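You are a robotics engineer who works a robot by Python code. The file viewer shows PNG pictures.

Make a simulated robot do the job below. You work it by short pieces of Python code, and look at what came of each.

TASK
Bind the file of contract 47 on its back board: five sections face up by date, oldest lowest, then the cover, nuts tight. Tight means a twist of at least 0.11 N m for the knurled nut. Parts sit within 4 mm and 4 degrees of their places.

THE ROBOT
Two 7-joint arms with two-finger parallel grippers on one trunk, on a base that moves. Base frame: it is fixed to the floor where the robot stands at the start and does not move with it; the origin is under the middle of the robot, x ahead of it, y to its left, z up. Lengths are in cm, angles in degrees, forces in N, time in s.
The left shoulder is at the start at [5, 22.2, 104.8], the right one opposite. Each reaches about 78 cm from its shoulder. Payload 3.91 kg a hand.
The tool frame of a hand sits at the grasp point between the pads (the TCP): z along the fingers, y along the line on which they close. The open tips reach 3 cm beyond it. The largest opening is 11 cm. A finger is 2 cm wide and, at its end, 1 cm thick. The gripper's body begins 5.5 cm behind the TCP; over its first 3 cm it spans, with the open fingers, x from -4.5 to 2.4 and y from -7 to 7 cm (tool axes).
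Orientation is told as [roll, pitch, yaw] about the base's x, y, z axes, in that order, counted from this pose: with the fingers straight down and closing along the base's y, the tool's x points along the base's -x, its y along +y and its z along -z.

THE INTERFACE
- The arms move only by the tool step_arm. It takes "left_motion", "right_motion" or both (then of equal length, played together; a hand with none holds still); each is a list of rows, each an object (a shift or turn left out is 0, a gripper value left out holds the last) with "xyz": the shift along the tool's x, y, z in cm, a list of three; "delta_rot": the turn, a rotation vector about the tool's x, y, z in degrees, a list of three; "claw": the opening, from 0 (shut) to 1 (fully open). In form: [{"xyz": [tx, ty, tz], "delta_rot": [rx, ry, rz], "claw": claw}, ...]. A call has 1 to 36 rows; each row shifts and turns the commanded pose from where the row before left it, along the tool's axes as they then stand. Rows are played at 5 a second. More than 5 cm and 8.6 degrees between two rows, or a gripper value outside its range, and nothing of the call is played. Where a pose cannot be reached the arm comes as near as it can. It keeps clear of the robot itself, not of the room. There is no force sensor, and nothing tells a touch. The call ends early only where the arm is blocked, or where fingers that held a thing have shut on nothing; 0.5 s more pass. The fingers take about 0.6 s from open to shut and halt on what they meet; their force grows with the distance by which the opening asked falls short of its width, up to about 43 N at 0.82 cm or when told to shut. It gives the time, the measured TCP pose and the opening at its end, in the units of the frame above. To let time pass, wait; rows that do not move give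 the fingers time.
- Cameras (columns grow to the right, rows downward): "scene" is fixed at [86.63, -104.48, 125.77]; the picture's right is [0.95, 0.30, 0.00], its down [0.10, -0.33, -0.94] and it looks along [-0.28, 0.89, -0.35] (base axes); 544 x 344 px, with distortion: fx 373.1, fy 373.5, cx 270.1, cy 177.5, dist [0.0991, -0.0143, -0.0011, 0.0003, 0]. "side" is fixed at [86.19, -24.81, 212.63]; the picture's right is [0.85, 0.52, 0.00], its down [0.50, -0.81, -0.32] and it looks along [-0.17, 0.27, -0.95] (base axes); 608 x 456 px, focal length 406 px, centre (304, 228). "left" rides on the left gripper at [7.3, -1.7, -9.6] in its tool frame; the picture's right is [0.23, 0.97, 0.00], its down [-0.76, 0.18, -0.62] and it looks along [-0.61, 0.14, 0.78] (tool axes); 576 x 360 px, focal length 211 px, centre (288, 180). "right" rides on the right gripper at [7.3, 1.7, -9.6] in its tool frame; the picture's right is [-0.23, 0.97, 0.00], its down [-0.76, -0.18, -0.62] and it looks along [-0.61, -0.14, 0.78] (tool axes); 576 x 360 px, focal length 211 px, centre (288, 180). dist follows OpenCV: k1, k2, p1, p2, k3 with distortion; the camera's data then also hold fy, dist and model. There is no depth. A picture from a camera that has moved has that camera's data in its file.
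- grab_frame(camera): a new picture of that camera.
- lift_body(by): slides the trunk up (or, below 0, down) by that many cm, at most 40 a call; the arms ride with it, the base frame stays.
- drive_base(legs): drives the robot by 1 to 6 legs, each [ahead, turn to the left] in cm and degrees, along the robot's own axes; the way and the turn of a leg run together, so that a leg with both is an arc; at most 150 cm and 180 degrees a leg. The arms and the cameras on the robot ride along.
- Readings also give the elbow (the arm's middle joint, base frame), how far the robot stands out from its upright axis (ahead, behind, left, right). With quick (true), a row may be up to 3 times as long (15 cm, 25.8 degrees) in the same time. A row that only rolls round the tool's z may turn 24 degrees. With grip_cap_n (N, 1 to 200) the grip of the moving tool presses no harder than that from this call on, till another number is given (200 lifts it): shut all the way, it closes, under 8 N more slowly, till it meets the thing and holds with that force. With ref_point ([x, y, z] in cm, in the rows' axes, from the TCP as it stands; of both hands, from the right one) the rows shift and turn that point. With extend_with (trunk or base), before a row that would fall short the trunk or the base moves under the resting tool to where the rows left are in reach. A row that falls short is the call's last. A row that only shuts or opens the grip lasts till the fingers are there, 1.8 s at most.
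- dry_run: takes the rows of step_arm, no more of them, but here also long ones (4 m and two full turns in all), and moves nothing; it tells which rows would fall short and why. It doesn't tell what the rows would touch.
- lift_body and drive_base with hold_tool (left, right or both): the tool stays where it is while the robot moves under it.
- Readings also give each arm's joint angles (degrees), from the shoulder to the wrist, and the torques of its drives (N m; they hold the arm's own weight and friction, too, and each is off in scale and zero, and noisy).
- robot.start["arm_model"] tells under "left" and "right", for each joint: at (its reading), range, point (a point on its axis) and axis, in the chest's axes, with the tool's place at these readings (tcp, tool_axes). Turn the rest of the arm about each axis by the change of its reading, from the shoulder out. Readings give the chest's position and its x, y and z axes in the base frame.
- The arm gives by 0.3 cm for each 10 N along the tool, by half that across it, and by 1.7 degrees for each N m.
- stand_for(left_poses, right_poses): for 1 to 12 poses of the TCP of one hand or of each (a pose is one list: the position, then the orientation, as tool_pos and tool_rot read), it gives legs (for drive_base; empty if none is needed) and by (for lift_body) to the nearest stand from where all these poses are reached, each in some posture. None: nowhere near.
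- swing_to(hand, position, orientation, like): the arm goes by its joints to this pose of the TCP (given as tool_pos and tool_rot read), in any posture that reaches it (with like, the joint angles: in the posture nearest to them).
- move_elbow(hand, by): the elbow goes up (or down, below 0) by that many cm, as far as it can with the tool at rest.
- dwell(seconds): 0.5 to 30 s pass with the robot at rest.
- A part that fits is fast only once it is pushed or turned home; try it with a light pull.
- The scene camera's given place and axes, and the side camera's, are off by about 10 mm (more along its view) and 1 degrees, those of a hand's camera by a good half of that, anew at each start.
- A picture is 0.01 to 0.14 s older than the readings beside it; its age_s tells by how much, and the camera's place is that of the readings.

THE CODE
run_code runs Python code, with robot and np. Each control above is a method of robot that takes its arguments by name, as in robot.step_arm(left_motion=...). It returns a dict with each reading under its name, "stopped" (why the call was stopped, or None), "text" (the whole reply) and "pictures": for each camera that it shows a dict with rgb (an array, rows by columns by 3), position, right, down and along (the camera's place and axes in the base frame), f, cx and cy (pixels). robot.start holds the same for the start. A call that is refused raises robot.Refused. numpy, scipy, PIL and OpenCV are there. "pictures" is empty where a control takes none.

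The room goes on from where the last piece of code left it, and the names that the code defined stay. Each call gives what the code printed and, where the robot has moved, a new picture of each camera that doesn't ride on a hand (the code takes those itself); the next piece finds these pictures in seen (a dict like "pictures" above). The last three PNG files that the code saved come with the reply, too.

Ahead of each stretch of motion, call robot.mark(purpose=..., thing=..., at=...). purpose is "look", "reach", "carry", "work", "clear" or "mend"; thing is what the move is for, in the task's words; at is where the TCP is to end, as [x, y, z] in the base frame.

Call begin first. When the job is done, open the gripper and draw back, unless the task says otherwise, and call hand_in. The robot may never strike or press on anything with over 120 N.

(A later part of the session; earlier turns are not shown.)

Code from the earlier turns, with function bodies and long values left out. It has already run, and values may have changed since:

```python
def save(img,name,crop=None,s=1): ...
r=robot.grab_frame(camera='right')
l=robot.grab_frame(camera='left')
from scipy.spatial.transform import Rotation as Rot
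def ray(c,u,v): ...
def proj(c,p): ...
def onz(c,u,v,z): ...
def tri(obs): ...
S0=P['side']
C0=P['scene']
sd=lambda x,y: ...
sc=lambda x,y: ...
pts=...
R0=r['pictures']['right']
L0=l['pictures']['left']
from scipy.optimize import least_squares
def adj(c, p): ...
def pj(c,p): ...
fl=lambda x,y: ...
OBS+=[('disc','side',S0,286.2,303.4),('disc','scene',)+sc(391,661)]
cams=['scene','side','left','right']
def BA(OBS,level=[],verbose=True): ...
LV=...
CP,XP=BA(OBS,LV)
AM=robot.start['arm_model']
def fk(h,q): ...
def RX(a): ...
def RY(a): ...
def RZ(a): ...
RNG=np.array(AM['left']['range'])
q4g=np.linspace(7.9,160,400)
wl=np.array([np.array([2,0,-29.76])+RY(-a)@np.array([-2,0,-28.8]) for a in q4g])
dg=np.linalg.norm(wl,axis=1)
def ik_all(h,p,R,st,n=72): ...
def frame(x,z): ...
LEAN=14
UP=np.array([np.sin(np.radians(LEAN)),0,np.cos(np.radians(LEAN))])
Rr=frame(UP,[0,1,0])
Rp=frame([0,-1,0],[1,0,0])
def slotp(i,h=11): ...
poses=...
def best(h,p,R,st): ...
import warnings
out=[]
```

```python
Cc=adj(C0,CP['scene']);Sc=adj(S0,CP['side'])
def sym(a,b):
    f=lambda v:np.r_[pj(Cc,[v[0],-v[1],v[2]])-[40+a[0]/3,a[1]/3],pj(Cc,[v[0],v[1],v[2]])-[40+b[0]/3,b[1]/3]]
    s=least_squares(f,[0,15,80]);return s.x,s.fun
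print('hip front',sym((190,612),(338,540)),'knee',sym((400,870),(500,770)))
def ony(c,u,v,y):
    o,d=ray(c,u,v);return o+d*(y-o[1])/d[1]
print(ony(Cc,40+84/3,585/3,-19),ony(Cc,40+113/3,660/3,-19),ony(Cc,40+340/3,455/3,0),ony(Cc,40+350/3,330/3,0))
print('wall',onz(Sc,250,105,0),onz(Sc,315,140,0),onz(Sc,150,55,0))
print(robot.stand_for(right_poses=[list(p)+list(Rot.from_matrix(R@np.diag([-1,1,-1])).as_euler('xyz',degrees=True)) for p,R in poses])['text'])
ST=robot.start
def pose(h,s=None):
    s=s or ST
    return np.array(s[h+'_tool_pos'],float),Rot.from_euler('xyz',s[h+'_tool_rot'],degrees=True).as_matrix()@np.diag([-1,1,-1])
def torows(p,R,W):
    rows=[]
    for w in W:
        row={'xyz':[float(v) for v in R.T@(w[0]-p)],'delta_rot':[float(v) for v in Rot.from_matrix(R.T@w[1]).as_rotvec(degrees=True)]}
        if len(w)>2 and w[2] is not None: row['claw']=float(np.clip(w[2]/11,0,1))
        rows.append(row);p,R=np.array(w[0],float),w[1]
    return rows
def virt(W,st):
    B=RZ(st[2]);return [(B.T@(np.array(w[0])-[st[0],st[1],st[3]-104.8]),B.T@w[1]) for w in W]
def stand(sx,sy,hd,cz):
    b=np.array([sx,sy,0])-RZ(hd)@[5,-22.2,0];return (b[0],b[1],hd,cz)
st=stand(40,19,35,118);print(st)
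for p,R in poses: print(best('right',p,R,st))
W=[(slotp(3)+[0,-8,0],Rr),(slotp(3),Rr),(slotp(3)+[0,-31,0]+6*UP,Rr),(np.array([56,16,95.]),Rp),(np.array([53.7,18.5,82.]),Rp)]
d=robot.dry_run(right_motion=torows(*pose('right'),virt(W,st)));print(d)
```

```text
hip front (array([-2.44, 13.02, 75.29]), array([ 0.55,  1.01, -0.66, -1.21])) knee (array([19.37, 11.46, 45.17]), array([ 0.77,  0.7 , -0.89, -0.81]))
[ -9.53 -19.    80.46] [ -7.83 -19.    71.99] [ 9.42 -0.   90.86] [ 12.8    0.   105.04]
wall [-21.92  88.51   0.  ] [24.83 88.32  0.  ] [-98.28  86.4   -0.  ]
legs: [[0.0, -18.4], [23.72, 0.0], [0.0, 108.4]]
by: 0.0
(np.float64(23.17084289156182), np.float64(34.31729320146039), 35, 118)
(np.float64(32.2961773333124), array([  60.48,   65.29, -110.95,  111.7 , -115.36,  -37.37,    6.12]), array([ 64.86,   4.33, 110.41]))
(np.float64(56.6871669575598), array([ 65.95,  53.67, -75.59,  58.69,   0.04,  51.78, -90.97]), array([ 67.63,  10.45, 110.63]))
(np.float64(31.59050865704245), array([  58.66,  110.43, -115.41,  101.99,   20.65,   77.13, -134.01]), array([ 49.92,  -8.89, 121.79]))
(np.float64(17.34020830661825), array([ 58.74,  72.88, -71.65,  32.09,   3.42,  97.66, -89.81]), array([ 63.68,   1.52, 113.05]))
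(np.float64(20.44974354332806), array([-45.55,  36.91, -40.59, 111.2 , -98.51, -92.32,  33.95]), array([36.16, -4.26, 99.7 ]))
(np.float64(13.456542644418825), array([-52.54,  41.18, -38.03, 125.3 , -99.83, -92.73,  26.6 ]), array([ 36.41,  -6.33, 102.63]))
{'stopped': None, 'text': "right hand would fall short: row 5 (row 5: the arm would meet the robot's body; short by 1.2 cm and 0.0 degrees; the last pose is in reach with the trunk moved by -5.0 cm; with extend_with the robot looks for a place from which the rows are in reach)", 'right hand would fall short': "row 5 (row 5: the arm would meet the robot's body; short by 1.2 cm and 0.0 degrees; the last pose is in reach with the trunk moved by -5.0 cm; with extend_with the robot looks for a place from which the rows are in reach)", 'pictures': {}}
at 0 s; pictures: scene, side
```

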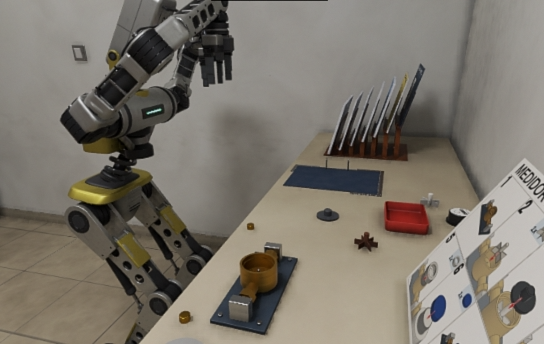

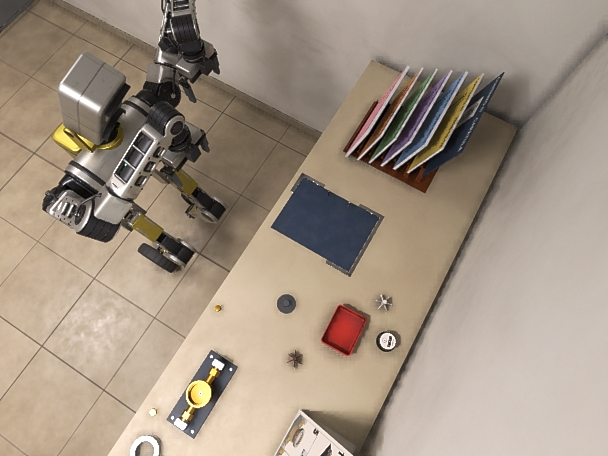

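```python
import time
t=time.time()
def cyc(i): return [(slotp(i)+[0,-8,0],Rr),(slotp(i),Rr),(slotp(i)+[0,-31,0]+6*UP,Rr),(np.array([56,16,93.]),Rp),(np.array([53.7,18.5,87.]),Rp),(np.array([53.7,18.5,82.]),Rp),(np.array([48.5,18.5,82.]),Rp)]
for a in [(40,16,10,116),(40,19,10,116),(40,19,20,116),(40,22,20,116),(40,22,35,116),(40,25,35,116),(40,22,35,110),(40,22,35,122),(36,16,35,116),(32,12,35,116),(30,5,35,112),(40,0,60,112),(40,5,60,119)]:
    st=stand(*a)
    for i in (0,5):
        d=robot.dry_run(right_motion=torows(*pose('right'),virt(cyc(i),st)));print(a,i,d['text'][:230])
print(time.time()-t)
```

```text
(40, 16, 10, 116) 0 right hand would fall short: row 5, 6, 7 (row 5: the arm would meet the robot's body; short by 1.0 cm and 0.0 degrees; no clear posture reaches the last pose from here; it does with the base -20.0 cm ahead and 0.0 to the left; it 
(40, 16, 10, 116) 5 right hand would fall short: row 5, 6, 7 (row 5: the arm would meet the robot's body; short by 1.0 cm and 0.0 degrees; no clear posture reaches the last pose from here; it does with the base -20.0 cm ahead and 0.0 to the left; it 
(40, 19, 10, 116) 0 every row is in reach
(40, 19, 10, 116) 5 every row is in reach
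(40, 19, 20, 116) 0 every row is in reach
(40, 19, 20, 116) 5 every row is in reach
(40, 22, 20, 116) 0 every row is in reach
(40, 22, 20, 116) 5 every row is in reach
(40, 22, 35, 116) 0 right hand would fall short: row 4, 5, 6, 7 (row 4: joint 6 at its end (1 is at the shoulder); short by 3.9 cm and 40.0 degrees; no clear posture reaches the last pose from here; it does with the base 10.0 cm ahead and 0.0 to the 
(40, 22, 35, 116) 5 right hand would fall short: row 4, 5, 6, 7 (row 4: joint 3, 6 at its end (1 is at the shoulder); short by 6.3 cm and 20.0 degrees; no clear posture reaches the last pose from here; it does with the base 10.0 cm ahead and 0.0 to t
(40, 25, 35, 116) 0 right hand would fall short: row 4, 5, 6, 7 (row 4: joint 3, 6 at its end (1 is at the shoulder); short by 4.1 cm and 40.0 degrees; another posture of the arm reaches the last pose; with extend_with the robot looks for a place fro
(40, 25, 35, 116) 5 right hand would fall short: row 4, 5, 6, 7 (row 4: joint 3, 6 at its end (1 is at the shoulder); short by 5.8 cm and 18.0 degrees; another posture of the arm reaches the last pose; with extend_with the robot looks for a place fro
(40, 22, 35, 110) 0 right hand would fall short: row 4, 5, 6, 7 (row 4: joint 3, 4, 6 at its end (1 is at the shoulder); short by 2.3 cm and 23.0 degrees; no clear posture reaches the last pose from here; it does with the base 10.0 cm ahead and 0.0 t
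(40, 22, 35, 110) 5 right hand would fall short: row 4, 5, 6, 7 (row 4: joint 3, 4 at its end (1 is at the shoulder); short by 7.5 cm and 24.0 degrees; no clear posture reaches the last pose from here; it does with the base 10.0 cm ahead and 0.0 to t
(40, 22, 35, 122) 0 right hand would fall short: row 6, 7 (row 6: the arm would meet the robot's body; short by 2.8 cm and 0.0 degrees; no clear posture reaches the last pose from here; it does with the base 10.0 cm ahead and 0.0 to the left and the 
(40, 22, 35, 122) 5 right hand would fall short: row 6, 7 (row 6: the arm would meet the robot's body; short by 2.8 cm and 0.0 degrees; no clear posture reaches the last pose from here; it does with the base 10.0 cm ahead and 0.0 to the left and the 
(36, 16, 35, 116) 0 right hand would fall short: row 7 (row 7: the arm would meet the robot's body; short by 4.6 cm and 0.0 degrees; no clear posture reaches the last pose from here; it does with the base 20.0 cm ahead and 0.0 to the left; it does wi
(36, 16, 35, 116) 5 right hand would fall short: row 7 (row 7: the arm would meet the robot's body; short by 4.6 cm and 0.0 degrees; no clear posture reaches the last pose from here; it does with the base 20.0 cm ahead and 0.0 to the left; it does wi
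(32, 12, 35, 116) 0 right hand would fall short: row 5, 6, 7 (row 5: the arm would meet the robot's body; short by 0.9 cm and 0.0 degrees; no clear posture reaches the last pose from here; it does with the base -10.0 cm ahead and 0.0 to the left; it 
(32, 12, 35, 116) 5 right hand would fall short: row 5, 6, 7 (row 5: the arm would meet the robot's body; short by 0.9 cm and 0.0 degrees; no clear posture reaches the last pose from here; it does with the base -10.0 cm ahead and 0.0 to the left; it 
(30, 5, 35, 112) 0 right hand would fall short: row 4, 5, 7 (row 4: joint 6, 7 at its end (1 is at the shoulder); short by 1.5 cm and 14.0 degrees; no clear posture reaches the last pose from here; it does with the base -10.0 cm ahead and 0.0 to the
(30, 5, 35, 112) 5 right hand would fall short: row 2, 3, 4, 5, 7 (row 2: the arm is stretched; short by 6.8 cm and 0.0 degrees; no clear posture reaches the last pose from here; it does with the base -10.0 cm ahead and 0.0 to the left; it does with
(40, 0, 60, 112) 0 right hand would fall short: row 4, 5, 6, 7 (row 4: the arm would meet the robot's body; short by 5.8 cm and 60.0 degrees; the last pose is in reach with the trunk moved by -10.0 cm; with extend_with the robot looks for a place fr
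(40, 0, 60, 112) 5 right hand would fall short: row 4, 5, 6, 7 (row 4: joint 7 at its end (1 is at the shoulder); short by 14.8 cm and 47.0 degrees; the last pose is in reach with the trunk moved by -10.0 cm; with extend_with the robot looks for a p
(40, 5, 60, 119) 0 right hand would fall short: row 4, 5, 6, 7 (row 4: the arm would meet the robot's body; short by 5.4 cm and 56.0 degrees; no clear posture reaches the last pose from here; it does with the base -20.0 cm ahead and 0.0 to the left;
(40, 5, 60, 119) 5 right hand would fall short: row 4, 5, 6, 7 (row 4: joint 6, 7 at its end (1 is at the shoulder); short by 9.1 cm and 29.0 degrees; no clear posture reaches the last pose from here; it does with the base -20.0 cm ahead and 0.0 to 
30.1726176738739
at 0 s; pictures: scene, side
```

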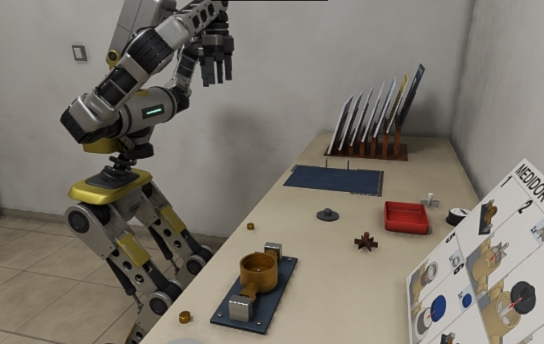

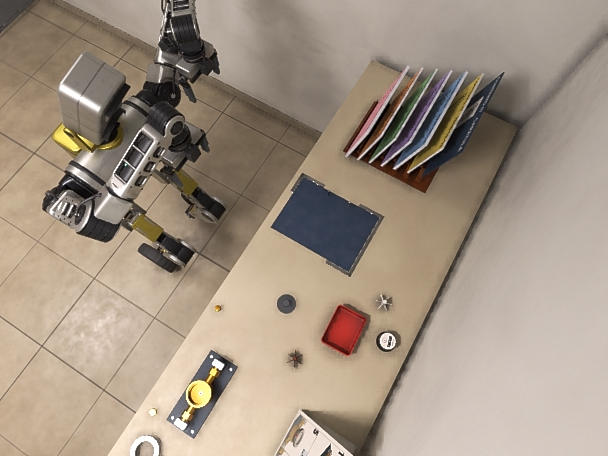

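```python
STA=stand(40,20.5,18,116);print(STA)
def rpy(r,p,y): return Rot.from_euler('xyz',[r,p,y],degrees=True).as_matrix()@np.diag([-1,1,-1])
def torpy(R): return [float(v) for v in Rot.from_matrix(R@np.diag([-1,1,-1])).as_euler('xyz',degrees=True)]
CAMOFF={'left':np.array([7.3,-1.7,-9.6]),'right':np.array([7.3,1.7,-9.6])}
def show(h,p,R,st,th=8,step=3):
    s=ik_all(h,p,R,st,72)
    if s is None: print('none');return
    Q,m,E,El=s
    for i in np.where(m>th)[0][::step]: print('   ',round(m[i]),Q[i].round(),E[i].round(),El[i].round())
for nm,R in [('yaw-90 tilt10',rpy(0,-10,-90)),('yaw-45',rpy(0,0,-45)),('yaw0',rpy(0,0,0)),('yaw135 tilt20',rpy(0,20,135)),('yaw-90 roll',RY(-20)@rpy(0,0,-90))]:
    p=np.array([67,30,104.])-R@CAMOFF['left'];print(nm,p,R[:,2]);show('left',p,R,STA)
    print('  park');show('left',p+[-14,12,8],R,STA)
```

```text
(np.float64(28.3845401434004), np.float64(40.06836968987767), 18, 116)
yaw-90 tilt10 [68.7  21.14 95.81] [ 0.   -0.17 -0.98]
  park
    9 [  78.  -14.  -70.  104.   82. -105.    6.] [ 56.  63. 111.] [33. 13. -5.]
    12 [ 89. -11. -77. 104.  91. -93.   7.] [ 56.  65. 116.] [34. 15.  0.]
    14 [101.  -9. -85. 104. 100. -81.   5.] [ 55.  65. 122.] [34. 16.  6.]
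    14 [113.  -9. -92. 104. 110. -69.   2.] [ 54.  65. 127.] [32. 16. 11.]
    13 [ 124.  -10. -100.  104.  122.  -59.   -4.] [ 51.  63. 132.] [29. 15. 16.]
    10 [ 136.  -13. -107.  104.  137.  -49.  -13.] [ 48.  61. 136.] [25. 14. 20.]
yaw-45 [73.36 26.04 94.4 ] [ 0.  0. -1.]
none
  park
    9 [  84.   -9.  -76.   97.   86. -106.   42.] [ 56.  66. 114.] [34. 16. -2.]
    16 [ 95.  -7. -84.  97.  96. -94.  42.] [ 56.  67. 119.] [34. 17.  3.]
    17 [107.  -6. -93.  97. 106. -83.  39.] [ 55.  66. 124.] [33. 17.  8.]
    15 [ 118.   -8. -102.   97.  117.  -72.   35.] [ 53.  65. 129.] [31. 16. 13.]
    12 [ 129.  -11. -110.   97.  129.  -63.   29.] [ 50.  63. 133.] [28. 15. 17.]
    9 [  84.   -9.  -76.   97.  -94.  106. -138.] [ 56.  66. 114.] [34. 16. -2.]
    16 [  95.   -7.  -84.   97.  -84.   94. -138.] [ 56.  67. 119.] [34. 17.  3.]
    17 [ 107.   -6.  -93.   97.  -74.   83. -141.] [ 55.  66. 124.] [33. 17.  8.]
    15 [ 118.   -8. -102.   97.  -63.   72. -145.] [ 53.  65. 129.] [31. 16. 13.]
    12 [ 129.  -11. -110.   97.  -51.   63. -151.] [ 50.  63. 133.] [28. 15. 17.]
yaw0 [74.3 31.7 94.4] [ 0.  0. -1.]
  park
    9 [  84.    2.  -74.  104.   87. -106.   83.] [ 55.  71. 113.] [35. 21. -3.]
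    20 [ 95.   4. -84. 104.  96. -95.  82.] [ 55.  72. 119.] [35. 22.  3.]
    27 [107.   4. -95. 104. 106. -83.  80.] [ 53.  72. 124.] [34. 22.  8.]
    25 [ 118.    2. -105.  104.  116.  -72.   76.] [ 52.  70. 130.] [31. 21. 14.]
    21 [ 129.   -2. -114.  104.  127.  -61.   69.] [ 50.  67. 134.] [29. 19. 18.]
    15 [ 139.   -8. -123.  104.  142.  -53.   59.] [ 47.  64. 138.] [25. 17. 22.]
    9 [ 84.   2. -74. 104. -93. 106. -97.] [ 55.  71. 113.] [35. 21. -3.]
    20 [ 95.   4. -84. 104. -84.  95. -98.] [ 55.  72. 119.] [35. 22.  3.]
    27 [ 107.    4.  -95.  104.  -74.   83. -100.] [ 53.  72. 124.] [34. 22.  8.]
    25 [ 118.    2. -105.  104.  -64.   72. -104.] [ 52.  70. 130.] [31. 21. 14.]
    21 [ 129.   -2. -114.  104.  -53.   61. -111.] [ 50.  67. 134.] [29. 19. 18.]
    15 [ 139.   -8. -123.  104.  -38.   53. -121.] [ 47.  64. 138.] [25. 17. 22.]
    8 [ 149.  -15. -131.  104.  -20.   47. -135.] [ 44.  59. 140.] [21. 13. 24.]
yaw135 tilt20 [63.27 31.33 92.48] [ 0.24 -0.24 -0.94]
    8 [  50.  -15.  -71.   95.   39. -100. -154.] [50. 61. 98.] [ 27.  13. -18.]
    11 [  60.  -12.  -78.   95.   50.  -92. -146.] [ 53.  63. 102.] [ 30.  14. -14.]
    13 [  71.  -10.  -87.   95.   59.  -83. -139.] [ 55.  64. 107.] [32. 15. -9.]
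    13 [  82.  -10.  -95.   95.   68.  -73. -134.] [ 56.  65. 112.] [34. 15. -4.]
    11 [  93.  -12. -103.   95.   77.  -62. -131.] [ 56.  64. 117.] [34. 14.  1.]
    8 [  50.  -15.  -71.   95. -141.  100.   26.] [50. 61. 98.] [ 27.  13. -18.]
    11 [  60.  -12.  -78.   95. -130.   92.   34.] [ 53.  63. 102.] [ 30.  14. -14.]
    13 [  71.  -10.  -87.   95. -121.   83.   41.] [ 55.  64. 107.] [32. 15. -9.]
    13 [  82.  -10.  -95.   95. -112.   73.   46.] [ 56.  65. 112.] [34. 15. -4.]
    11 [  93.  -12. -103.   95. -103.   62.   49.] [ 56.  64. 117.] [34. 14.  1.]
  park
yaw-90 roll [71.88 22.7  95.56] [ 0.34  0.   -0.94]
  park
    9 [  91.  -14.  -80.  107.   74. -103.   10.] [ 56.  63. 117.] [33. 13.  1.]
    10 [103. -13. -86. 107.  83. -91.  12.] [ 55.  63. 123.] [33. 14.  7.]
    10 [115. -13. -93. 107.  91. -79.  13.] [ 54.  63. 128.] [31. 14. 12.]
    9 [127. -14. -99. 107. 100. -67.  11.] [ 51.  61. 133.] [28. 13. 17.]
at 0 s; pictures: none, as the robot has not moved
```

```python
def slotp(i,h=14): return np.array([61.5+4.42*i,45.5,81.5+2.05*i])+h*UP
def cyc(i,sl=31): return [(slotp(i)+[0,-8,0],Rr),(slotp(i),Rr),(slotp(i)+[0,-sl,0]+4*UP,Rr),(np.array([56,13,93.]),Rp),(np.array([53.5,15.7,87.]),Rp),(np.array([53.5,15.7,82.]),Rp),(np.array([48.5,15.7,82.]),Rp),(np.array([49,13,94.]),Rp),(slotp(i)+[0,-15,0],Rr)]
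for a in [(37,17.2,10,116),(38,17.2,10,114),(38,18.5,12,116),(38,15.7,12,116)]:
    st=stand(*a);print(np.round(st,1))
    for i,sl in ((0,31),(5,31),(6,10)):
        d=robot.dry_run(right_motion=torows(*pose('right'),virt(cyc(i,sl),st)));print(a,i,d['text'][:200])
STA=stand(38,17.5,10,116)
def obsR(az,tilt):
    a,t=np.radians([az,tilt]);return frame([np.cos(a),np.sin(a),1],[np.cos(a)*np.sin(t),np.sin(a)*np.sin(t),-np.cos(t)])
Ro=obsR(-45,30);po=np.array([66.5,29.5,106.])-Ro@CAMOFF['left'];print(po);show('left',po,Ro,STA)
Rk=obsR(-55,30);pk=po+[-11,3,15];print(pk);show('left',pk,Rk,STA)
print(robot.dry_run(left_motion=torows(*pose('left'),virt([(pk,Rk),(po,Ro),(pk,Rk)],STA)),right_motion=torows(*pose('right'),[(np.array([48,-22,123.]),rpy(0,-25,10))]*3))['text'])
```

```text
[ 28.2  38.2  10.  116. ]
(37, 17.2, 10, 116) 0 every row is in reach
(37, 17.2, 10, 116) 5 every row is in reach
(37, 17.2, 10, 116) 6 every row is in reach
[ 29.2  38.2  10.  114. ]
(38, 17.2, 10, 114) 0 every row is in reach
(38, 17.2, 10, 114) 5 right hand would fall short: row 4, 9 (row 4: joint 4 at its end (1 is at the shoulder); short by 1.6 cm and 5.0 degrees; another posture of the arm reaches the last pose; with extend_with the robot l
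(38, 17.2, 10, 114) 6 right hand would fall short: row 4, 5, 6, 7, 8, 9 (row 4: joint 4 at its end (1 is at the shoulder); short by 5.5 cm and 13.0 degrees; another posture of the arm reaches the last pose; with extend_wit
[ 28.5  39.2  12.  116. ]
(38, 18.5, 12, 116) 0 every row is in reach
(38, 18.5, 12, 116) 5 every row is in reach
(38, 18.5, 12, 116) 6 every row is in reach
[ 28.5  36.4  12.  116. ]
(38, 15.7, 12, 116) 0 every row is in reach
(38, 15.7, 12, 116) 5 every row is in reach
(38, 15.7, 12, 116) 6 every row is in reach
[64.22 29.37 94.04]
    9 [  33.  -12.  -58.  109.   19. -104. -163.] [48. 57. 93.] [ 22.  15. -23.]
    16 [  44.   -6.  -66.  109.   30.  -99. -151.] [52. 60. 95.] [ 26.  17. -21.]
    21 [  55.   -2.  -74.  109.   39.  -91. -141.] [ 55.  63. 100.] [ 30.  19. -16.]
    24 [  67.    1.  -83.  109.   48.  -83. -132.] [ 58.  64. 105.] [ 33.  21. -11.]
    24 [  79.    1.  -92.  109.   54.  -73. -124.] [ 59.  65. 110.] [34. 21. -6.]
    23 [  91.   -0. -101.  109.   60.  -63. -117.] [ 60.  64. 116.] [35. 20.  0.]
    19 [ 103.   -4. -110.  109.   65.  -52. -110.] [ 60.  63. 122.] [34. 18.  6.]
    15 [ 114.   -8. -118.  109.   69.  -41. -104.] [ 58.  60. 127.] [32. 16. 11.]
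    8 [ 124.  -15. -125.  109.   72.  -29.  -96.] [ 56.  56. 131.] [29. 13. 15.]
    17 [  48.   -4.  -68.  109. -147.   96.   32.] [53. 61. 97.] [ 27.  18. -19.]
    22 [  59.   -1.  -77.  109. -138.   89.   42.] [ 56.  63. 101.] [ 31.  20. -15.]
    24 [  71.    1.  -86.  109. -130.   80.   51.] [ 58.  65. 106.] [ 33.  21. -10.]
    24 [  83.    1.  -95.  109. -124.   70.   58.] [ 60.  65. 112.] [35. 21. -4.]
    22 [  95.   -1. -104.  109. -118.   59.   65.] [ 60.  64. 118.] [35. 20.  2.]
    18 [ 106.   -5. -113.  109. -113.   48.   72.] [ 59.  62. 124.] [34. 18.  8.]
    13 [ 117.  -10. -120.  109. -110.   37.   79.] [ 57.  59. 128.] [31. 15. 12.]
[ 53.22  32.37 109.04]
    9 [  78.   -5.  -62.  129.   70. -106. -123.] [ 60.  62. 111.] [34. 18. -5.]
    15 [  90.    1.  -68.  129.   77.  -93. -120.] [ 60.  65. 117.] [35. 21.  1.]
    15 [ 103.    5.  -76.  129.   83.  -79. -117.] [ 59.  67. 123.] [34. 23.  7.]
    15 [ 116.    7.  -84.  129.   89.  -66. -116.] [ 56.  67. 129.] [32. 24. 13.]
    15 [ 129.    7.  -93.  129.   95.  -52. -117.] [ 53.  67. 135.] [28. 24. 19.]
    15 [ 143.    6. -101.  129.  103.  -38. -120.] [ 48.  65. 139.] [23. 23. 23.]
    14 [ 156.    2. -109.  129.  117.  -25. -129.] [ 43.  63. 143.] [18. 21. 27.]
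    14 [  82.   -3.  -64.  129. -107.  101.   58.] [ 60.  63. 113.] [34. 19. -3.]
    15 [  94.    2.  -71.  129. -101.   88.   61.] [ 60.  66. 119.] [35. 21.  3.]
    15 [107.   6. -79. 129. -95.  75.  63.] [ 58.  67. 125.] [33. 23.  9.]
    15 [120.   7. -87. 129. -89.  61.  64.] [ 55.  67. 131.] [31. 24. 15.]
    15 [134.   7. -96. 129. -82.  47.  63.] [ 51.  67. 136.] [27. 24. 20.]
    15 [ 147.    5. -104.  129.  -73.   34.   58.] [ 47.  65. 141.] [22. 23. 25.]
    10 [ 160.    1. -111.  129.  -55.   21.   45.] [ 41.  62. 144.] [16. 21. 28.]
left hand would fall short: row 1, 2, 3 (row 1: joint 2 at its end (1 is at the shoulder); short by 12.0 cm and 33.0 degrees; another posture of the arm reaches the last pose; with extend_with the robot looks for a place from which the rows are in reach)
at 0 s; pictures: scene, side
```

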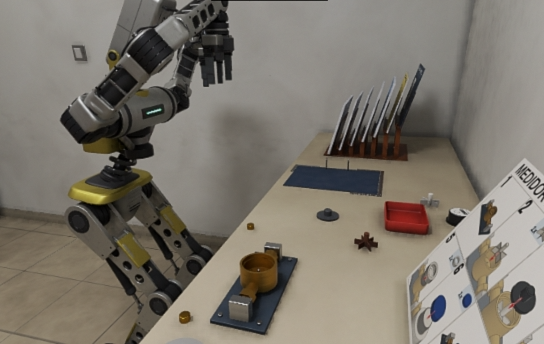

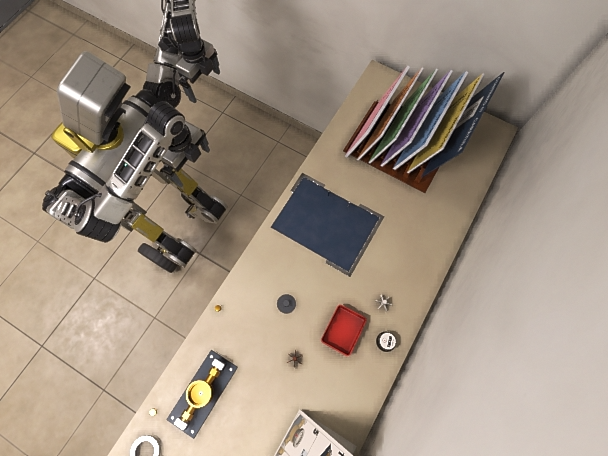

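```python
from scipy.spatial.transform import Slerp
from scipy.ndimage import gaussian_filter1d
STA=(28.5,37.8,12,117)
LOG=[]
def upd(r,pr=True):
    global ST
    ST={**ST,**{k:v for k,v in r.items() if k!='pictures'}};LOG.append(dict(ST))
    if pr:
        print('t',ST['time'],'stopped',r.get('stopped'),'base',ST['robot x, y, heading'],'chest',ST['chest position'][2],{k:v for k,v in r.items() if k not in robot.start})
        for h in('left','right'): print(' ',h,ST[h+'_tool_pos'],ST[h+'_tool_rot'],ST[h+'_opening'],'q',ST[h+'_joint angles'],'el',ST[h+'_elbow'])
    return r
def path(p,R,W,v=4.,w=7.5,n=None,blend=0.,ease=True):
    # dense poly-line through the way points, corners rounded by blend (in rows), eased at both ends
    Ps=np.array([p]+[np.array(x[0],float) for x in W]);Rs=Rot.from_matrix(np.array([R]+[x[1] for x in W]))
    seg=np.maximum(np.maximum(np.linalg.norm(np.diff(Ps,axis=0),axis=1)/v,np.degrees((Rs[:-1].inv()*Rs[1:]).magnitude())/w),1e-3)
    s=np.r_[0,np.cumsum(seg)];g=np.linspace(0,s[-1],1001)
    Pd=np.c_[[np.interp(g,s,Ps[:,k]) for k in range(3)]].T;Qd=Slerp(s,Rs)(g).as_quat()
    for i in range(1,len(Qd)):
        if Qd[i]@Qd[i-1]<0: Qd[i]*=-1
    if blend:
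        sg=blend/s[-1]*1000
        def sm(A): B=np.vstack([2*A[0]-A[:0:-1],A,2*A[-1]-A[-2::-1]]);return gaussian_filter1d(B,sg,axis=0)[1000:2001]
        Pd,Qd=sm(Pd),sm(Qd)
    n=n or int(np.ceil(s[-1]+(2 if ease and s[-1]>2 else 0)))
    wt=np.ones(n)
    if ease and n>4: wt[[0,-1]]=1/3;wt[[1,-2]]=2/3
    u=np.cumsum(wt)/wt.sum();out=[]
    for x in u:
        i=int(round(x*1000));k=min(np.searchsorted(s,x*s[-1]-1e-9)-1,len(W)-1);k=max(k,0)
        out.append((Pd[i],Rot.from_quat(Qd[i]).as_matrix(),W[k][2] if len(W[k])>2 else None))
    return out
def plan(left=None,right=None,n=None,**kw):
    H={h:W for h,W in(('left',left),('right',right)) if W}
    n=n or max(len(path(*pose(h),W,**kw)) for h,W in H.items())
    return {h+'_motion':torows(*pose(h),path(*pose(h),W,n=n,**kw)) for h,W in H.items()}
def go(left=None,right=None,check=True,extra={},**kw):
    a=plan(left,right,**kw);n=len(list(a.values())[0]);assert n<=36,n
    if check:
        t=robot.dry_run(**a)['text']
        if 'every row is in reach' not in t: print('NOT MOVED',n,t);return None
    print('rows',n);return upd(robot.step_arm(**a,**extra))
PICS={}
def grab(cam,name=None):
    c=robot.grab_frame(camera=cam)['pictures'][cam];c['cam']=cam;c['st']=dict(ST)
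    if name: PICS[name]=c
    return c
robot.mark(purpose='reach',thing='sections in the rack',at=[48,-22,123])
go(right=[(np.array([48,-22,123.]),rpy(0,-25,10))])
pkr,Rkr=virt([(pk,Rk)],STA)[0]
robot.mark(purpose='look',thing='posts of the back board',at=[float(v) for v in pkr])
try: upd(robot.swing_to(hand='left',position=[float(v) for v in pkr],orientation=torpy(Rkr),like=[125,7,-90,129,93,-57,-117]))
except robot.Refused as e: print(e)
print(ST['stands out'])
a=grab('right','r1');b=grab('left','l1')
save(a['rgb'][::-1,::-1],'a.png',None,2);save(b['rgb'],'b.png',None,2)
```

```text
rows 10
t 2.5 stopped None base [-0.15, 0.12, -0.1] chest 104.93 {"right joints allow a turn about the tool's z of": [340.0, -20.0]}
  left [18.82, 28.42, 113.3] [0.0, 0.1, 0.0] 10.98 q [24.1, 122.8, 28.4, 123.1, -30.7, 109.8, -134.2] el [-0.2, 46.6, 120.96]
  right [48.03, -22.11, 123.11] [-0.2, -25.0, 10.2] 10.99 q [138.7, 36.3, -96.1, 71.2, -70.7, 101.6, -152.6] el [21.65, -38.34, 123.63]
it found no way there; nothing moved
[51.2, 29.3, 54.2, 44.7]
at 2 s; pictures: scene, side, a.png, b.png
```

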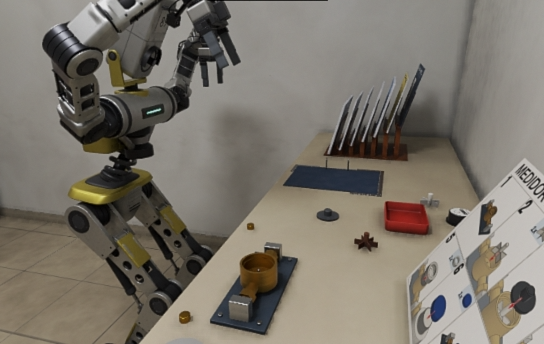

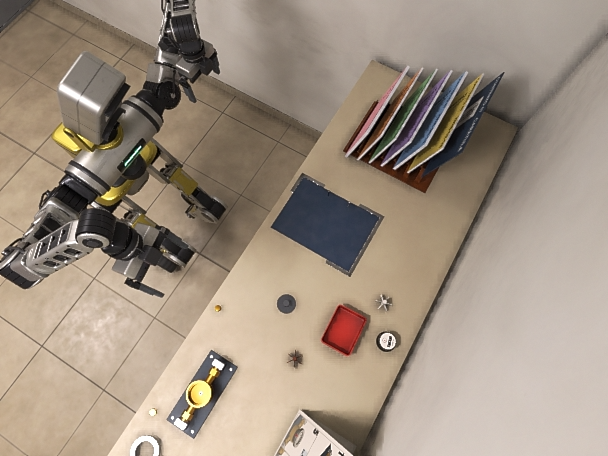

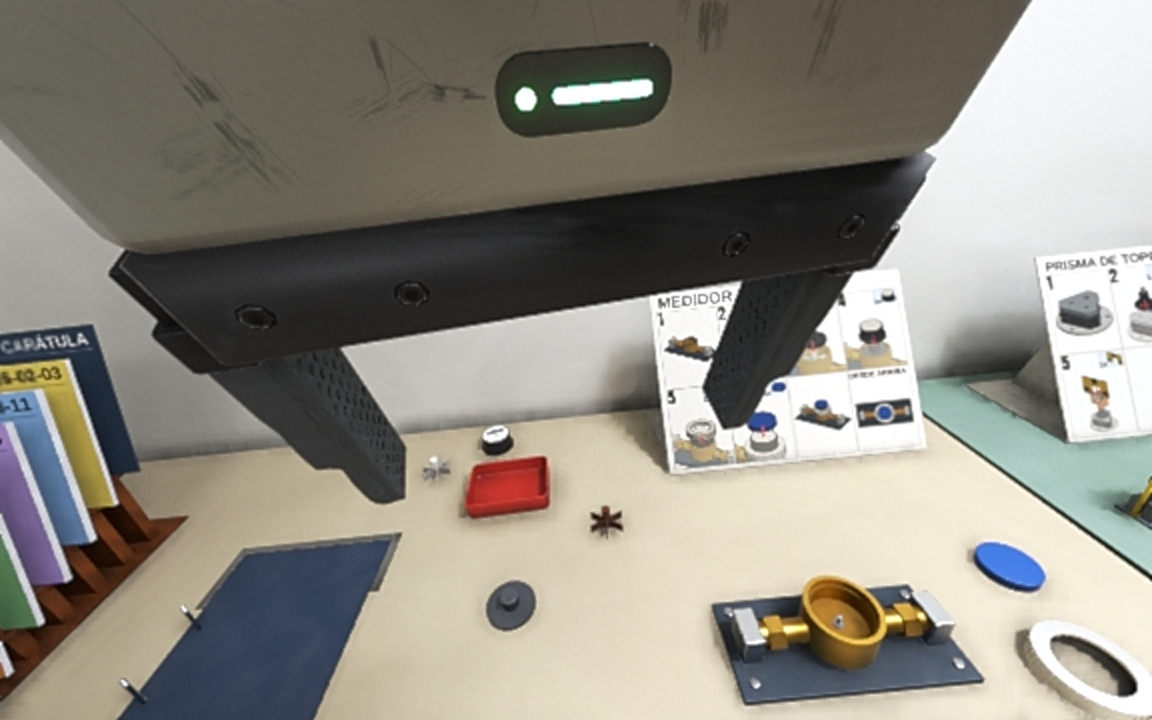

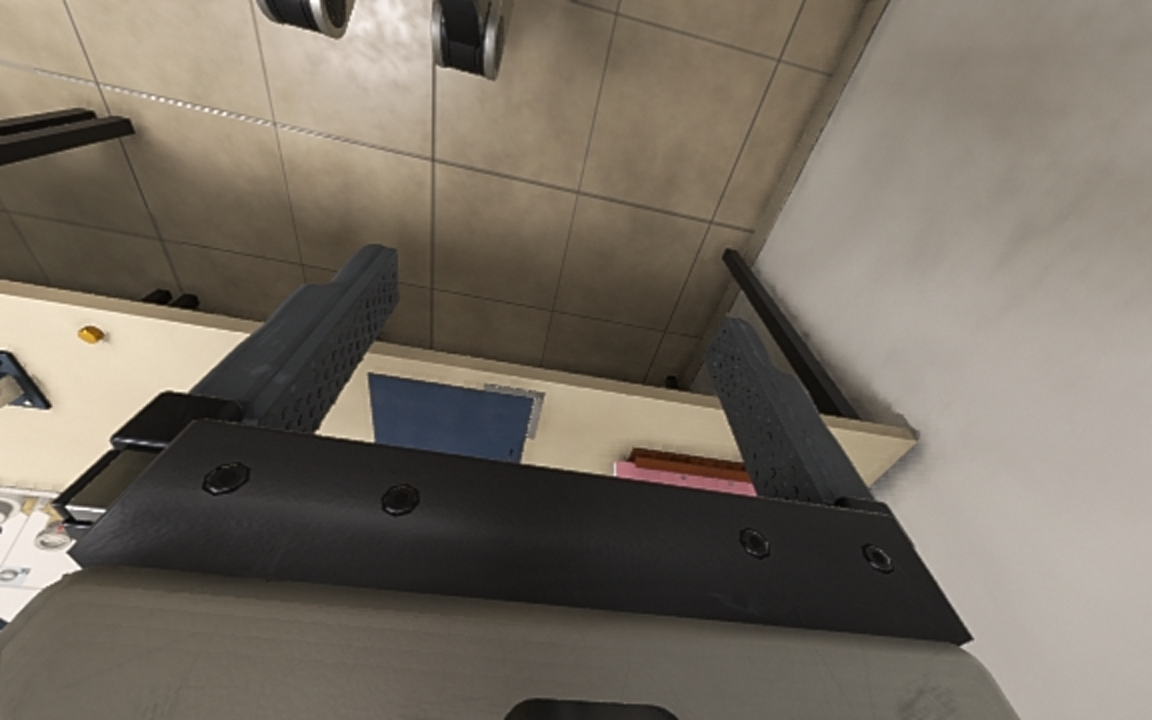

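```python
def chest(s=None):
    s=s or ST;return np.array(s['chest position']),np.array(s['chest axes']).T
def simik(h,W,q=None,ch=None,kc=0.):
    q=np.array(ST[h+'_joint angles'] if q is None else q,float);o,B=ch or chest();out=[]
    for w in W:
        pt,Rt=B.T@(w[0]-o),B.T@w[1]
        for it in range(12):
            p,R,Ps,As=fk(h,q);e=np.r_[(pt-p)/30,Rot.from_matrix(Rt@R.T).as_rotvec()]
            J=np.vstack([np.cross(As,p-Ps).T/30,As.T]);Ji=J.T@np.linalg.inv(J@J.T+1e-4*np.eye(6))
            q=q+np.degrees(Ji@e)*(.3 if it<6 else 1)+kc*(np.eye(7)-Ji@J)@(RNG.mean(1)-q)
        out.append((q.copy(),B@Ps[3]+o))
    return out
W=path(*pose('right',robot.start),[(np.array([48,-22,123.]),rpy(0,-25,10))])
for kc in (0,.001,.003): print(kc,simik('right',W,robot.start['right_joint angles'],kc=kc)[-1])
q0=np.array(ST['left_joint angles']);q1=np.array([120,7,-87,129,-89,61,64.])
for t in np.linspace(0,1,6):
    p,R,Ps,As=fk('left',q0+(q1-q0)*t);print(p,np.round(torpy(R)),Ps[3],Ps[5])
print(pkr,torpy(Rkr))
for mid,Rm in [([36,15,110],rpy(0,0,60)),([42,12,108],rpy(0,0,60)),([36,15,110],rpy(0,0,-120))]:
    Wl=[(np.array(mid,float),Rm),(pkr,Rkr)]
    print(robot.dry_run(**plan(left=Wl,blend=3))['text'][:250]);print(simik('left',path(*pose('left'),Wl,blend=3))[-1])
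```

```text
0 (array([ 126.71,   35.76,  -75.21,   71.95,  -83.51,  111.08, -149.65]), array([ 25.01, -38.06, 120.45]))
0.001 (array([ 125.86,   35.57,  -73.71,   71.95,  -84.47,  111.81, -149.57]), array([ 25.24, -37.99, 120.22]))
0.003 (array([ 124.75,   35.29,  -71.72,   71.95,  -85.75,  112.79, -149.48]), array([ 25.55, -37.88, 119.92]))
[18.91 28.44  8.47] [0. 0. 0.] [-0.3  46.72 16.16] [18.94 28.42 27.47]
[24.55 29.62  4.76] [-24.   6.  38.] [ 2.91 51.53  5.13] [21.09 36.78 22.02]
[30.74 22.85  2.84] [-30.  29.  59.] [12.58 51.01 -1.8 ] [26.77 34.6  17.23]
[32.47  9.95  3.19] [-15.  44.  79.] [23.85 45.3  -1.24] [29.92 23.32 16.44]
[27.76 -3.19  1.1 ] [  1.  40. 100.] [31.   35.62  5.86] [25.99  8.92 15.63]
[ 22.14 -10.1   -7.3 ] [  0.  29. 115.] [30.74 23.86 14.98] [18.37 -1.59  9.27]
[ 23.05 -10.45  96.84] [6.3611093629270335e-15, 29.999999999999993, 113.00000000000001]
left hand would fall short: row 14, 15, 16, 17, 18 (row 14: joint 2 at its end (1 is at the shoulder); short by 2.7 cm and 6.0 degrees; another posture of the arm reaches the last pose; with extend_with the robot looks for a place from which the rows
(array([ -3.28, 190.65,  57.71, 128.44,  32.26,  12.88, -37.73]), array([  7.78,  15.05, 133.76]))
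left hand would fall short: row 12, 13, 14, 15, 16, 17, 18 (row 12: joint 2 at its end (1 is at the shoulder); short by 1.9 cm and 4.0 degrees; another posture of the arm reaches the last pose; with extend_with the robot looks for a place from which 
(array([ -3.75, 190.36,  57.91, 128.44,  29.9 ,  12.59, -35.57]), array([  8.01,  15.19, 133.77]))
left hand would fall short: row 11, 12, 13, 14, 15, 16, 17, 18, 19, 20, 21, 22, 23, 24, 25, 26, 27, 28, 29, 30, 31, 32, 33, 34, 35, 36 (row 11: joint 6, 7 at its end (1 is at the shoulder); short by 1.2 cm and 7.0 degrees; another posture of the arm 
(array([ -49.19,  173.41,   83.32,  128.45,  -85.52,   47.09, -298.6 ]), array([ 27.76,  23.65, 124.22]))
at 2 s; pictures: scene, side
```

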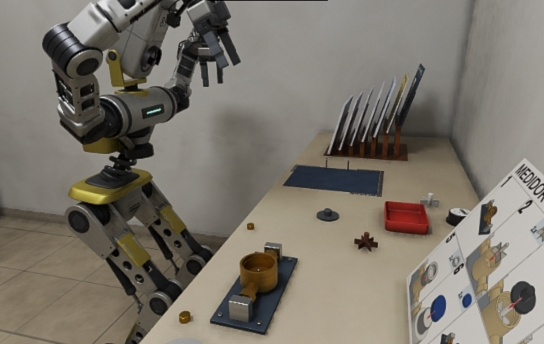

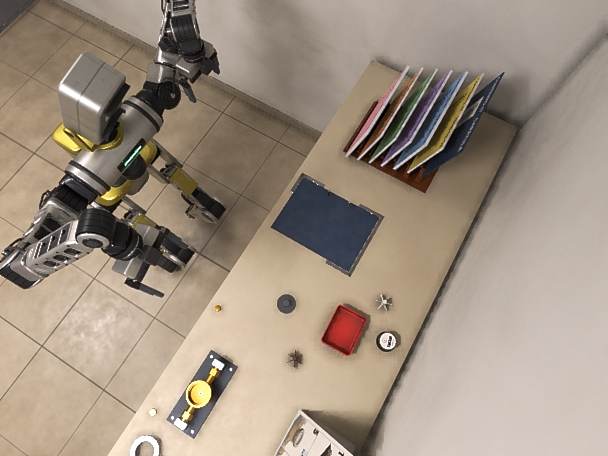

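```python
pkr=np.array([26,-7,96.5])
for a,b in [([30,26,104],[33,10,103]),([32,27,99],[33,10,98]),([32,27,95],[33,10,95]),([36,27,103],[36,10,99])]:
    Wl=[(np.array(a,float),rpy(-28,20,50)),(np.array(b,float),rpy(-15,38,80)),(pkr,Rkr)]
    print(a,robot.dry_run(**plan(left=Wl,blend=2))['text'][:250]);print(simik('left',path(*pose('left'),Wl,blend=2))[-1])
```

```text
[30, 26, 104] left hand would fall short: row 18, 19, 20 (row 18: joint 2 at its end (1 is at the shoulder); short by 2.4 cm and 3.0 degrees; another posture of the arm reaches the last pose; with extend_with the robot looks for a place from which the rows are in 
(array([-10.59, 183.76,  51.87, 131.02,  12.3 ,  10.86, -28.33]), array([ 11.71,  18.69, 133.79]))
[32, 27, 99] left hand would fall short: row 18, 19, 20 (row 18: joint 2 at its end (1 is at the shoulder); short by 2.2 cm and 3.0 degrees; another posture of the arm reaches the last pose; with extend_with the robot looks for a place from which the rows are in 
(array([-11.83, 182.81,  52.57, 131.02,   3.27,  10.65, -19.82]), array([ 12.32,  19.17, 133.7 ]))
[32, 27, 95] left hand would fall short: row 18, 19, 20 (row 18: joint 1, 2 at its end (1 is at the shoulder); short by 2.2 cm and 3.0 degrees; another posture of the arm reaches the last pose; with extend_with the robot looks for a place from which the rows are 
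(array([-13.14, 181.81,  53.33, 131.02,  -6.46,  10.69, -10.64]), array([ 12.97,  19.67, 133.57]))
[36, 27, 103] left hand would fall short: row 18, 19, 20 (row 18: joint 1, 2 at its end (1 is at the shoulder); short by 2.3 cm and 3.0 degrees; another posture of the arm reaches the last pose; with extend_with the robot looks for a place from which the rows are 
(array([-10.29, 184.  ,  51.7 , 131.02,  14.46,  10.95, -30.36]), array([ 11.56,  18.57, 133.81]))
at 2 s; pictures: scene, side
```

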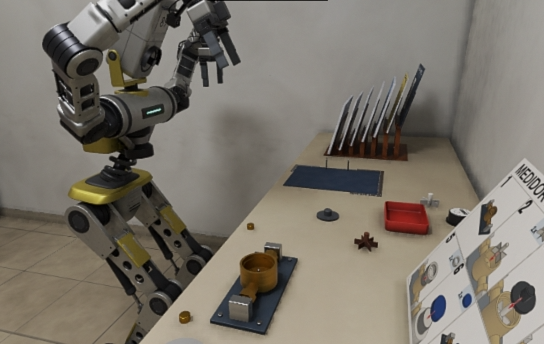

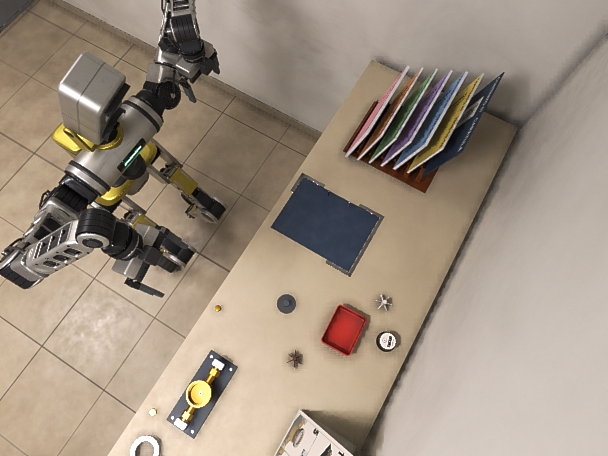

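```python
pkr=np.array([26,-9,96.5])
robot.mark(purpose='look',thing='posts of the back board',at=[float(v) for v in pkr])
try: upd(robot.swing_to(hand='left',position=[float(v) for v in pkr],orientation=torpy(Rkr),like=[108,7,-82,127,-95,73,63]))
except robot.Refused as e: print(e)
print(ST['stands out'])
def drive_sim(st,legs,n=10):
    x,y,h=st;out=[]
    for a,t in legs:
        for i in range(n):
            hm=np.radians(h+t/n/2);x+=a/n*np.cos(hm);y+=a/n*np.sin(hm);h+=t/n;out.append((x,y,h))
    return np.array(out)
def solve_legs(goal,a1=8,a3=10):
    st=ST['robot x, y, heading']
    mk=lambda v:[[a1,float(v[0])],[float(v[1]),0.],[a3,float(goal[2]-st[2]-v[0])]]
    s=least_squares(lambda v:drive_sim(st,mk(v))[-1,:2]-goal[:2],[50,30]);return mk(s.x)
legs=solve_legs(np.array(STA[:3]));print(legs)
tr=drive_sim(ST['robot x, y, heading'],legs);E=np.array(ST['left_elbow'])
print('max elbow y',max((RZ(h)@E)[1]+y for x,y,h in tr),tr[19])
```

```text
it found no way there; nothing moved
[51.2, 29.3, 54.2, 44.7]
[[8, 62.70188933025061], [31.38534615289889, 0.0], [10, -50.60188933025061]]
max elbow y 83.34009585603177 [20.8  31.93 62.6 ]
at 2 s; pictures: scene, side
```

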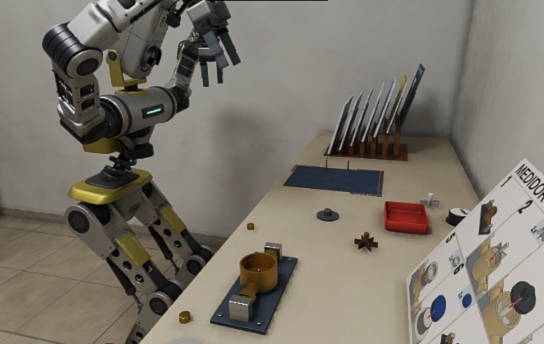

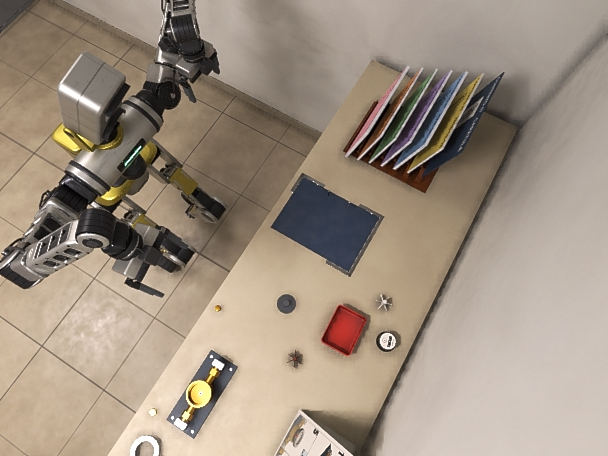

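```python
for p,R in [((31,-7,97),rpy(0,30,118)),((34,-2,98),rpy(0,30,118)),((34,3,100),rpy(0,30,100)),((35,8,100),rpy(0,30,80))]:
    Q,m,E,El=ik_all('left',np.array(p,float),R,(0,0,0,104.9))
    i=np.argmin(np.where(m>10,np.abs(Q-[100,12,-85,110,-95,73,50]).sum(1),1e9));print(p,Q[i],El[i])
    robot.mark(purpose='look',thing='posts of the back board',at=[float(v) for v in p])
    try:
        upd(robot.swing_to(hand='left',position=[float(v) for v in p],orientation=torpy(R),like=[float(v) for v in Q[i]]));break
    except robot.Refused as e: print(e)
print(ST['stands out'])
E=np.array(ST['left_elbow'])
print('max elbow y',max((RZ(h)@E)[1]+y for x,y,h in tr))
```

```text
(31, -7, 97) [101.74  17.65 -81.52 123.71 -95.87  72.81  48.07] [33.29 29.36  6.18]
it found no way there; nothing moved
(34, -2, 98) [101.38  29.02 -80.29 124.71 -90.8   72.28  37.3 ] [31.38 34.93  5.66]
it found no way there; nothing moved
(34, 3, 100) [102.35  40.98 -78.44 123.42 -73.84  71.02   5.42] [28.12 40.26  5.47]
t 6.0 stopped None base [-0.15, 0.12, -0.1] chest 104.7 {}
  left [33.94, 2.91, 99.96] [0.0, 29.9, 99.9] 10.98 q [101.0, 40.5, -76.6, 123.2, -74.4, 72.5, 5.9] el [28.45, 39.78, 109.71]
  right [48.04, -22.08, 123.12] [-0.2, -25.0, 10.1] 10.99 q [139.0, 36.0, -96.4, 70.7, -70.4, 101.7, -152.7] el [21.82, -38.1, 123.52]
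[51.2, 29.3, 46.5, 44.6]
max elbow y 85.1797395983275
at 6 s; pictures: scene, side
```

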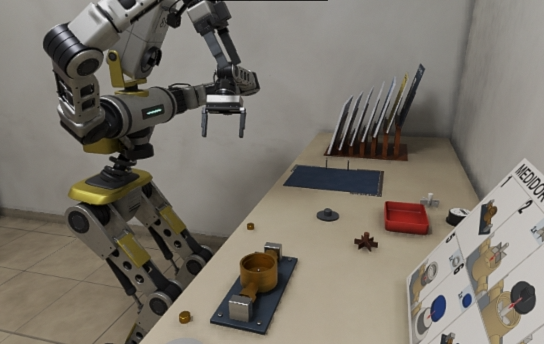

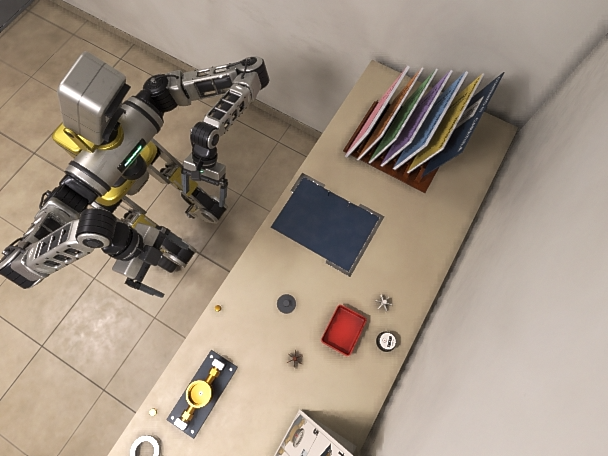

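```python
pkr=np.array([26,-11.5,96.5])
print(robot.dry_run(left_motion=torows(*pose('left'),[(pkr,Rkr)]+virt([(po,Ro)],STA)+[(pkr,Rkr)]))['text'])
robot.mark(purpose='look',thing='posts of the back board',at=[float(v) for v in pkr])
go(left=[(pkr,Rkr)])
print(ST['stands out'])
E=np.array(ST['left_elbow'])
print('max elbow y',max((RZ(h)@E)[1]+y for x,y,h in tr),'final',RZ(12)@E+[28.5,37.8,0],RZ(12)@pkr+[28.5,37.8,0])
b=grab('left','l2');save(b['rgb'],'b.png',None,2)
```

```text
every row is in reach
rows 7
t 7.9 stopped None base [-0.15, 0.12, -0.1] chest 104.73 {"left joints allow a turn about the tool's z of": [220.0, -120.0]}
  left [25.94, -11.55, 96.49] [-0.1, 30.3, 112.8] 10.98 q [107.5, 6.9, -84.8, 123.1, -96.0, 67.7, 54.9] el [33.2, 23.81, 113.95]
  right [48.03, -22.07, 123.11] [-0.2, -25.0, 10.2] 10.99 q [139.0, 36.1, -96.5, 71.0, -70.4, 101.5, -152.6] el [21.88, -38.19, 123.67]
[51.2, 29.3, 30.1, 44.7]
max elbow y 75.05400814657835 final [ 56.02  67.99 113.95] [56.32 31.96 96.5 ]
at 8 s; pictures: scene, side, b.png
```

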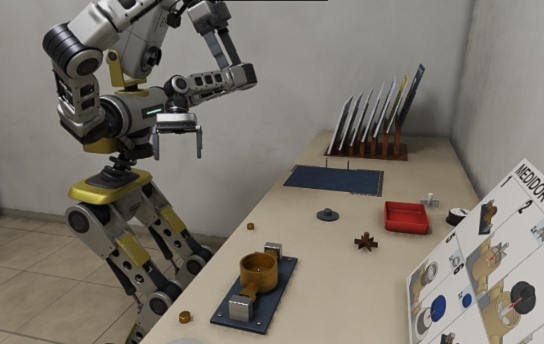

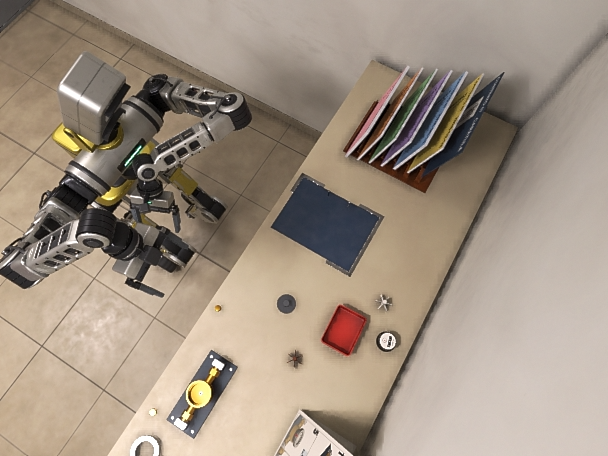

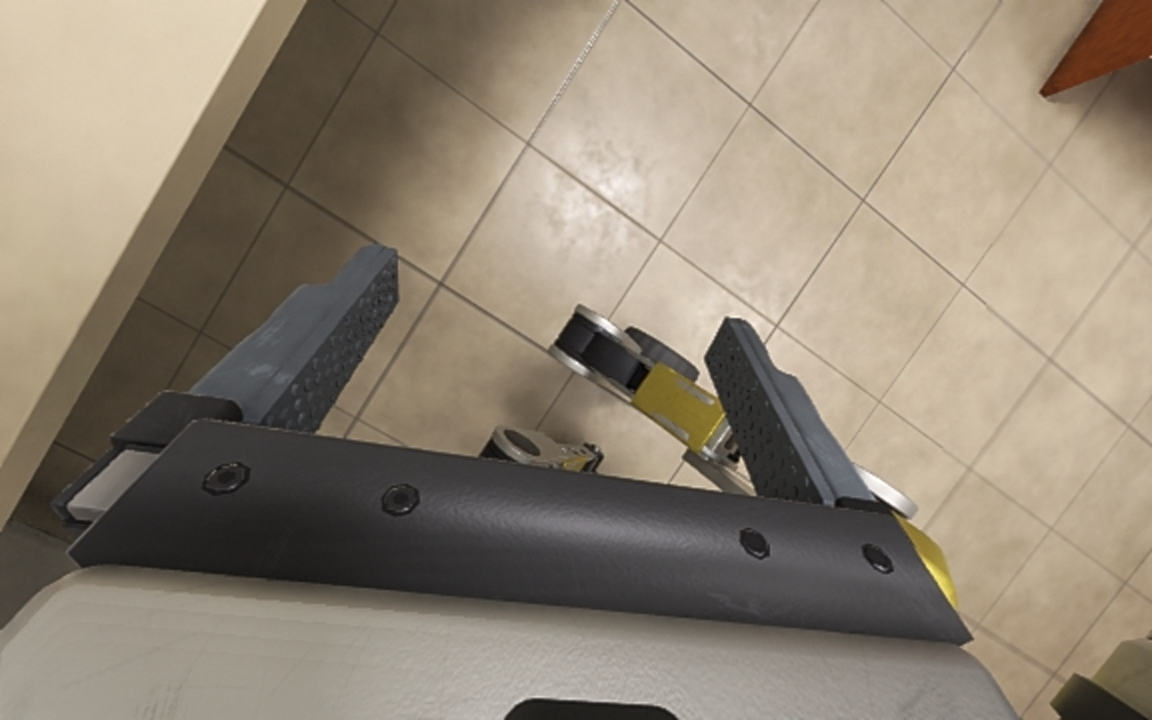

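```python
robot.mark(purpose='reach',thing='sections in the rack',at=[56,53,123])
upd(robot.drive_base(legs=[[8,62.7],[18,0]]))
a=grab('right','r3');b=grab('left','l3')
save(a['rgb'][::-1,::-1],'a.png',None,2.5);save(b['rgb'],'b.png',None,2)
```

```text
t 12.3 stopped None base [14.67, 19.27, 62.2] chest 104.72 {}
  left [37.31, 37.32, 96.36] [0.0, 30.3, 175.2] 10.98 q [107.4, 6.9, -84.8, 123.0, -95.9, 67.7, 54.8] el [9.3, 60.3, 113.87]
  right [56.72, 51.82, 123.16] [0.0, -24.8, 72.3] 10.99 q [139.0, 36.1, -96.4, 70.9, -70.5, 101.6, -152.7] el [58.74, 20.66, 123.78]
at 12 s; pictures: scene, side, a.png, b.png
```

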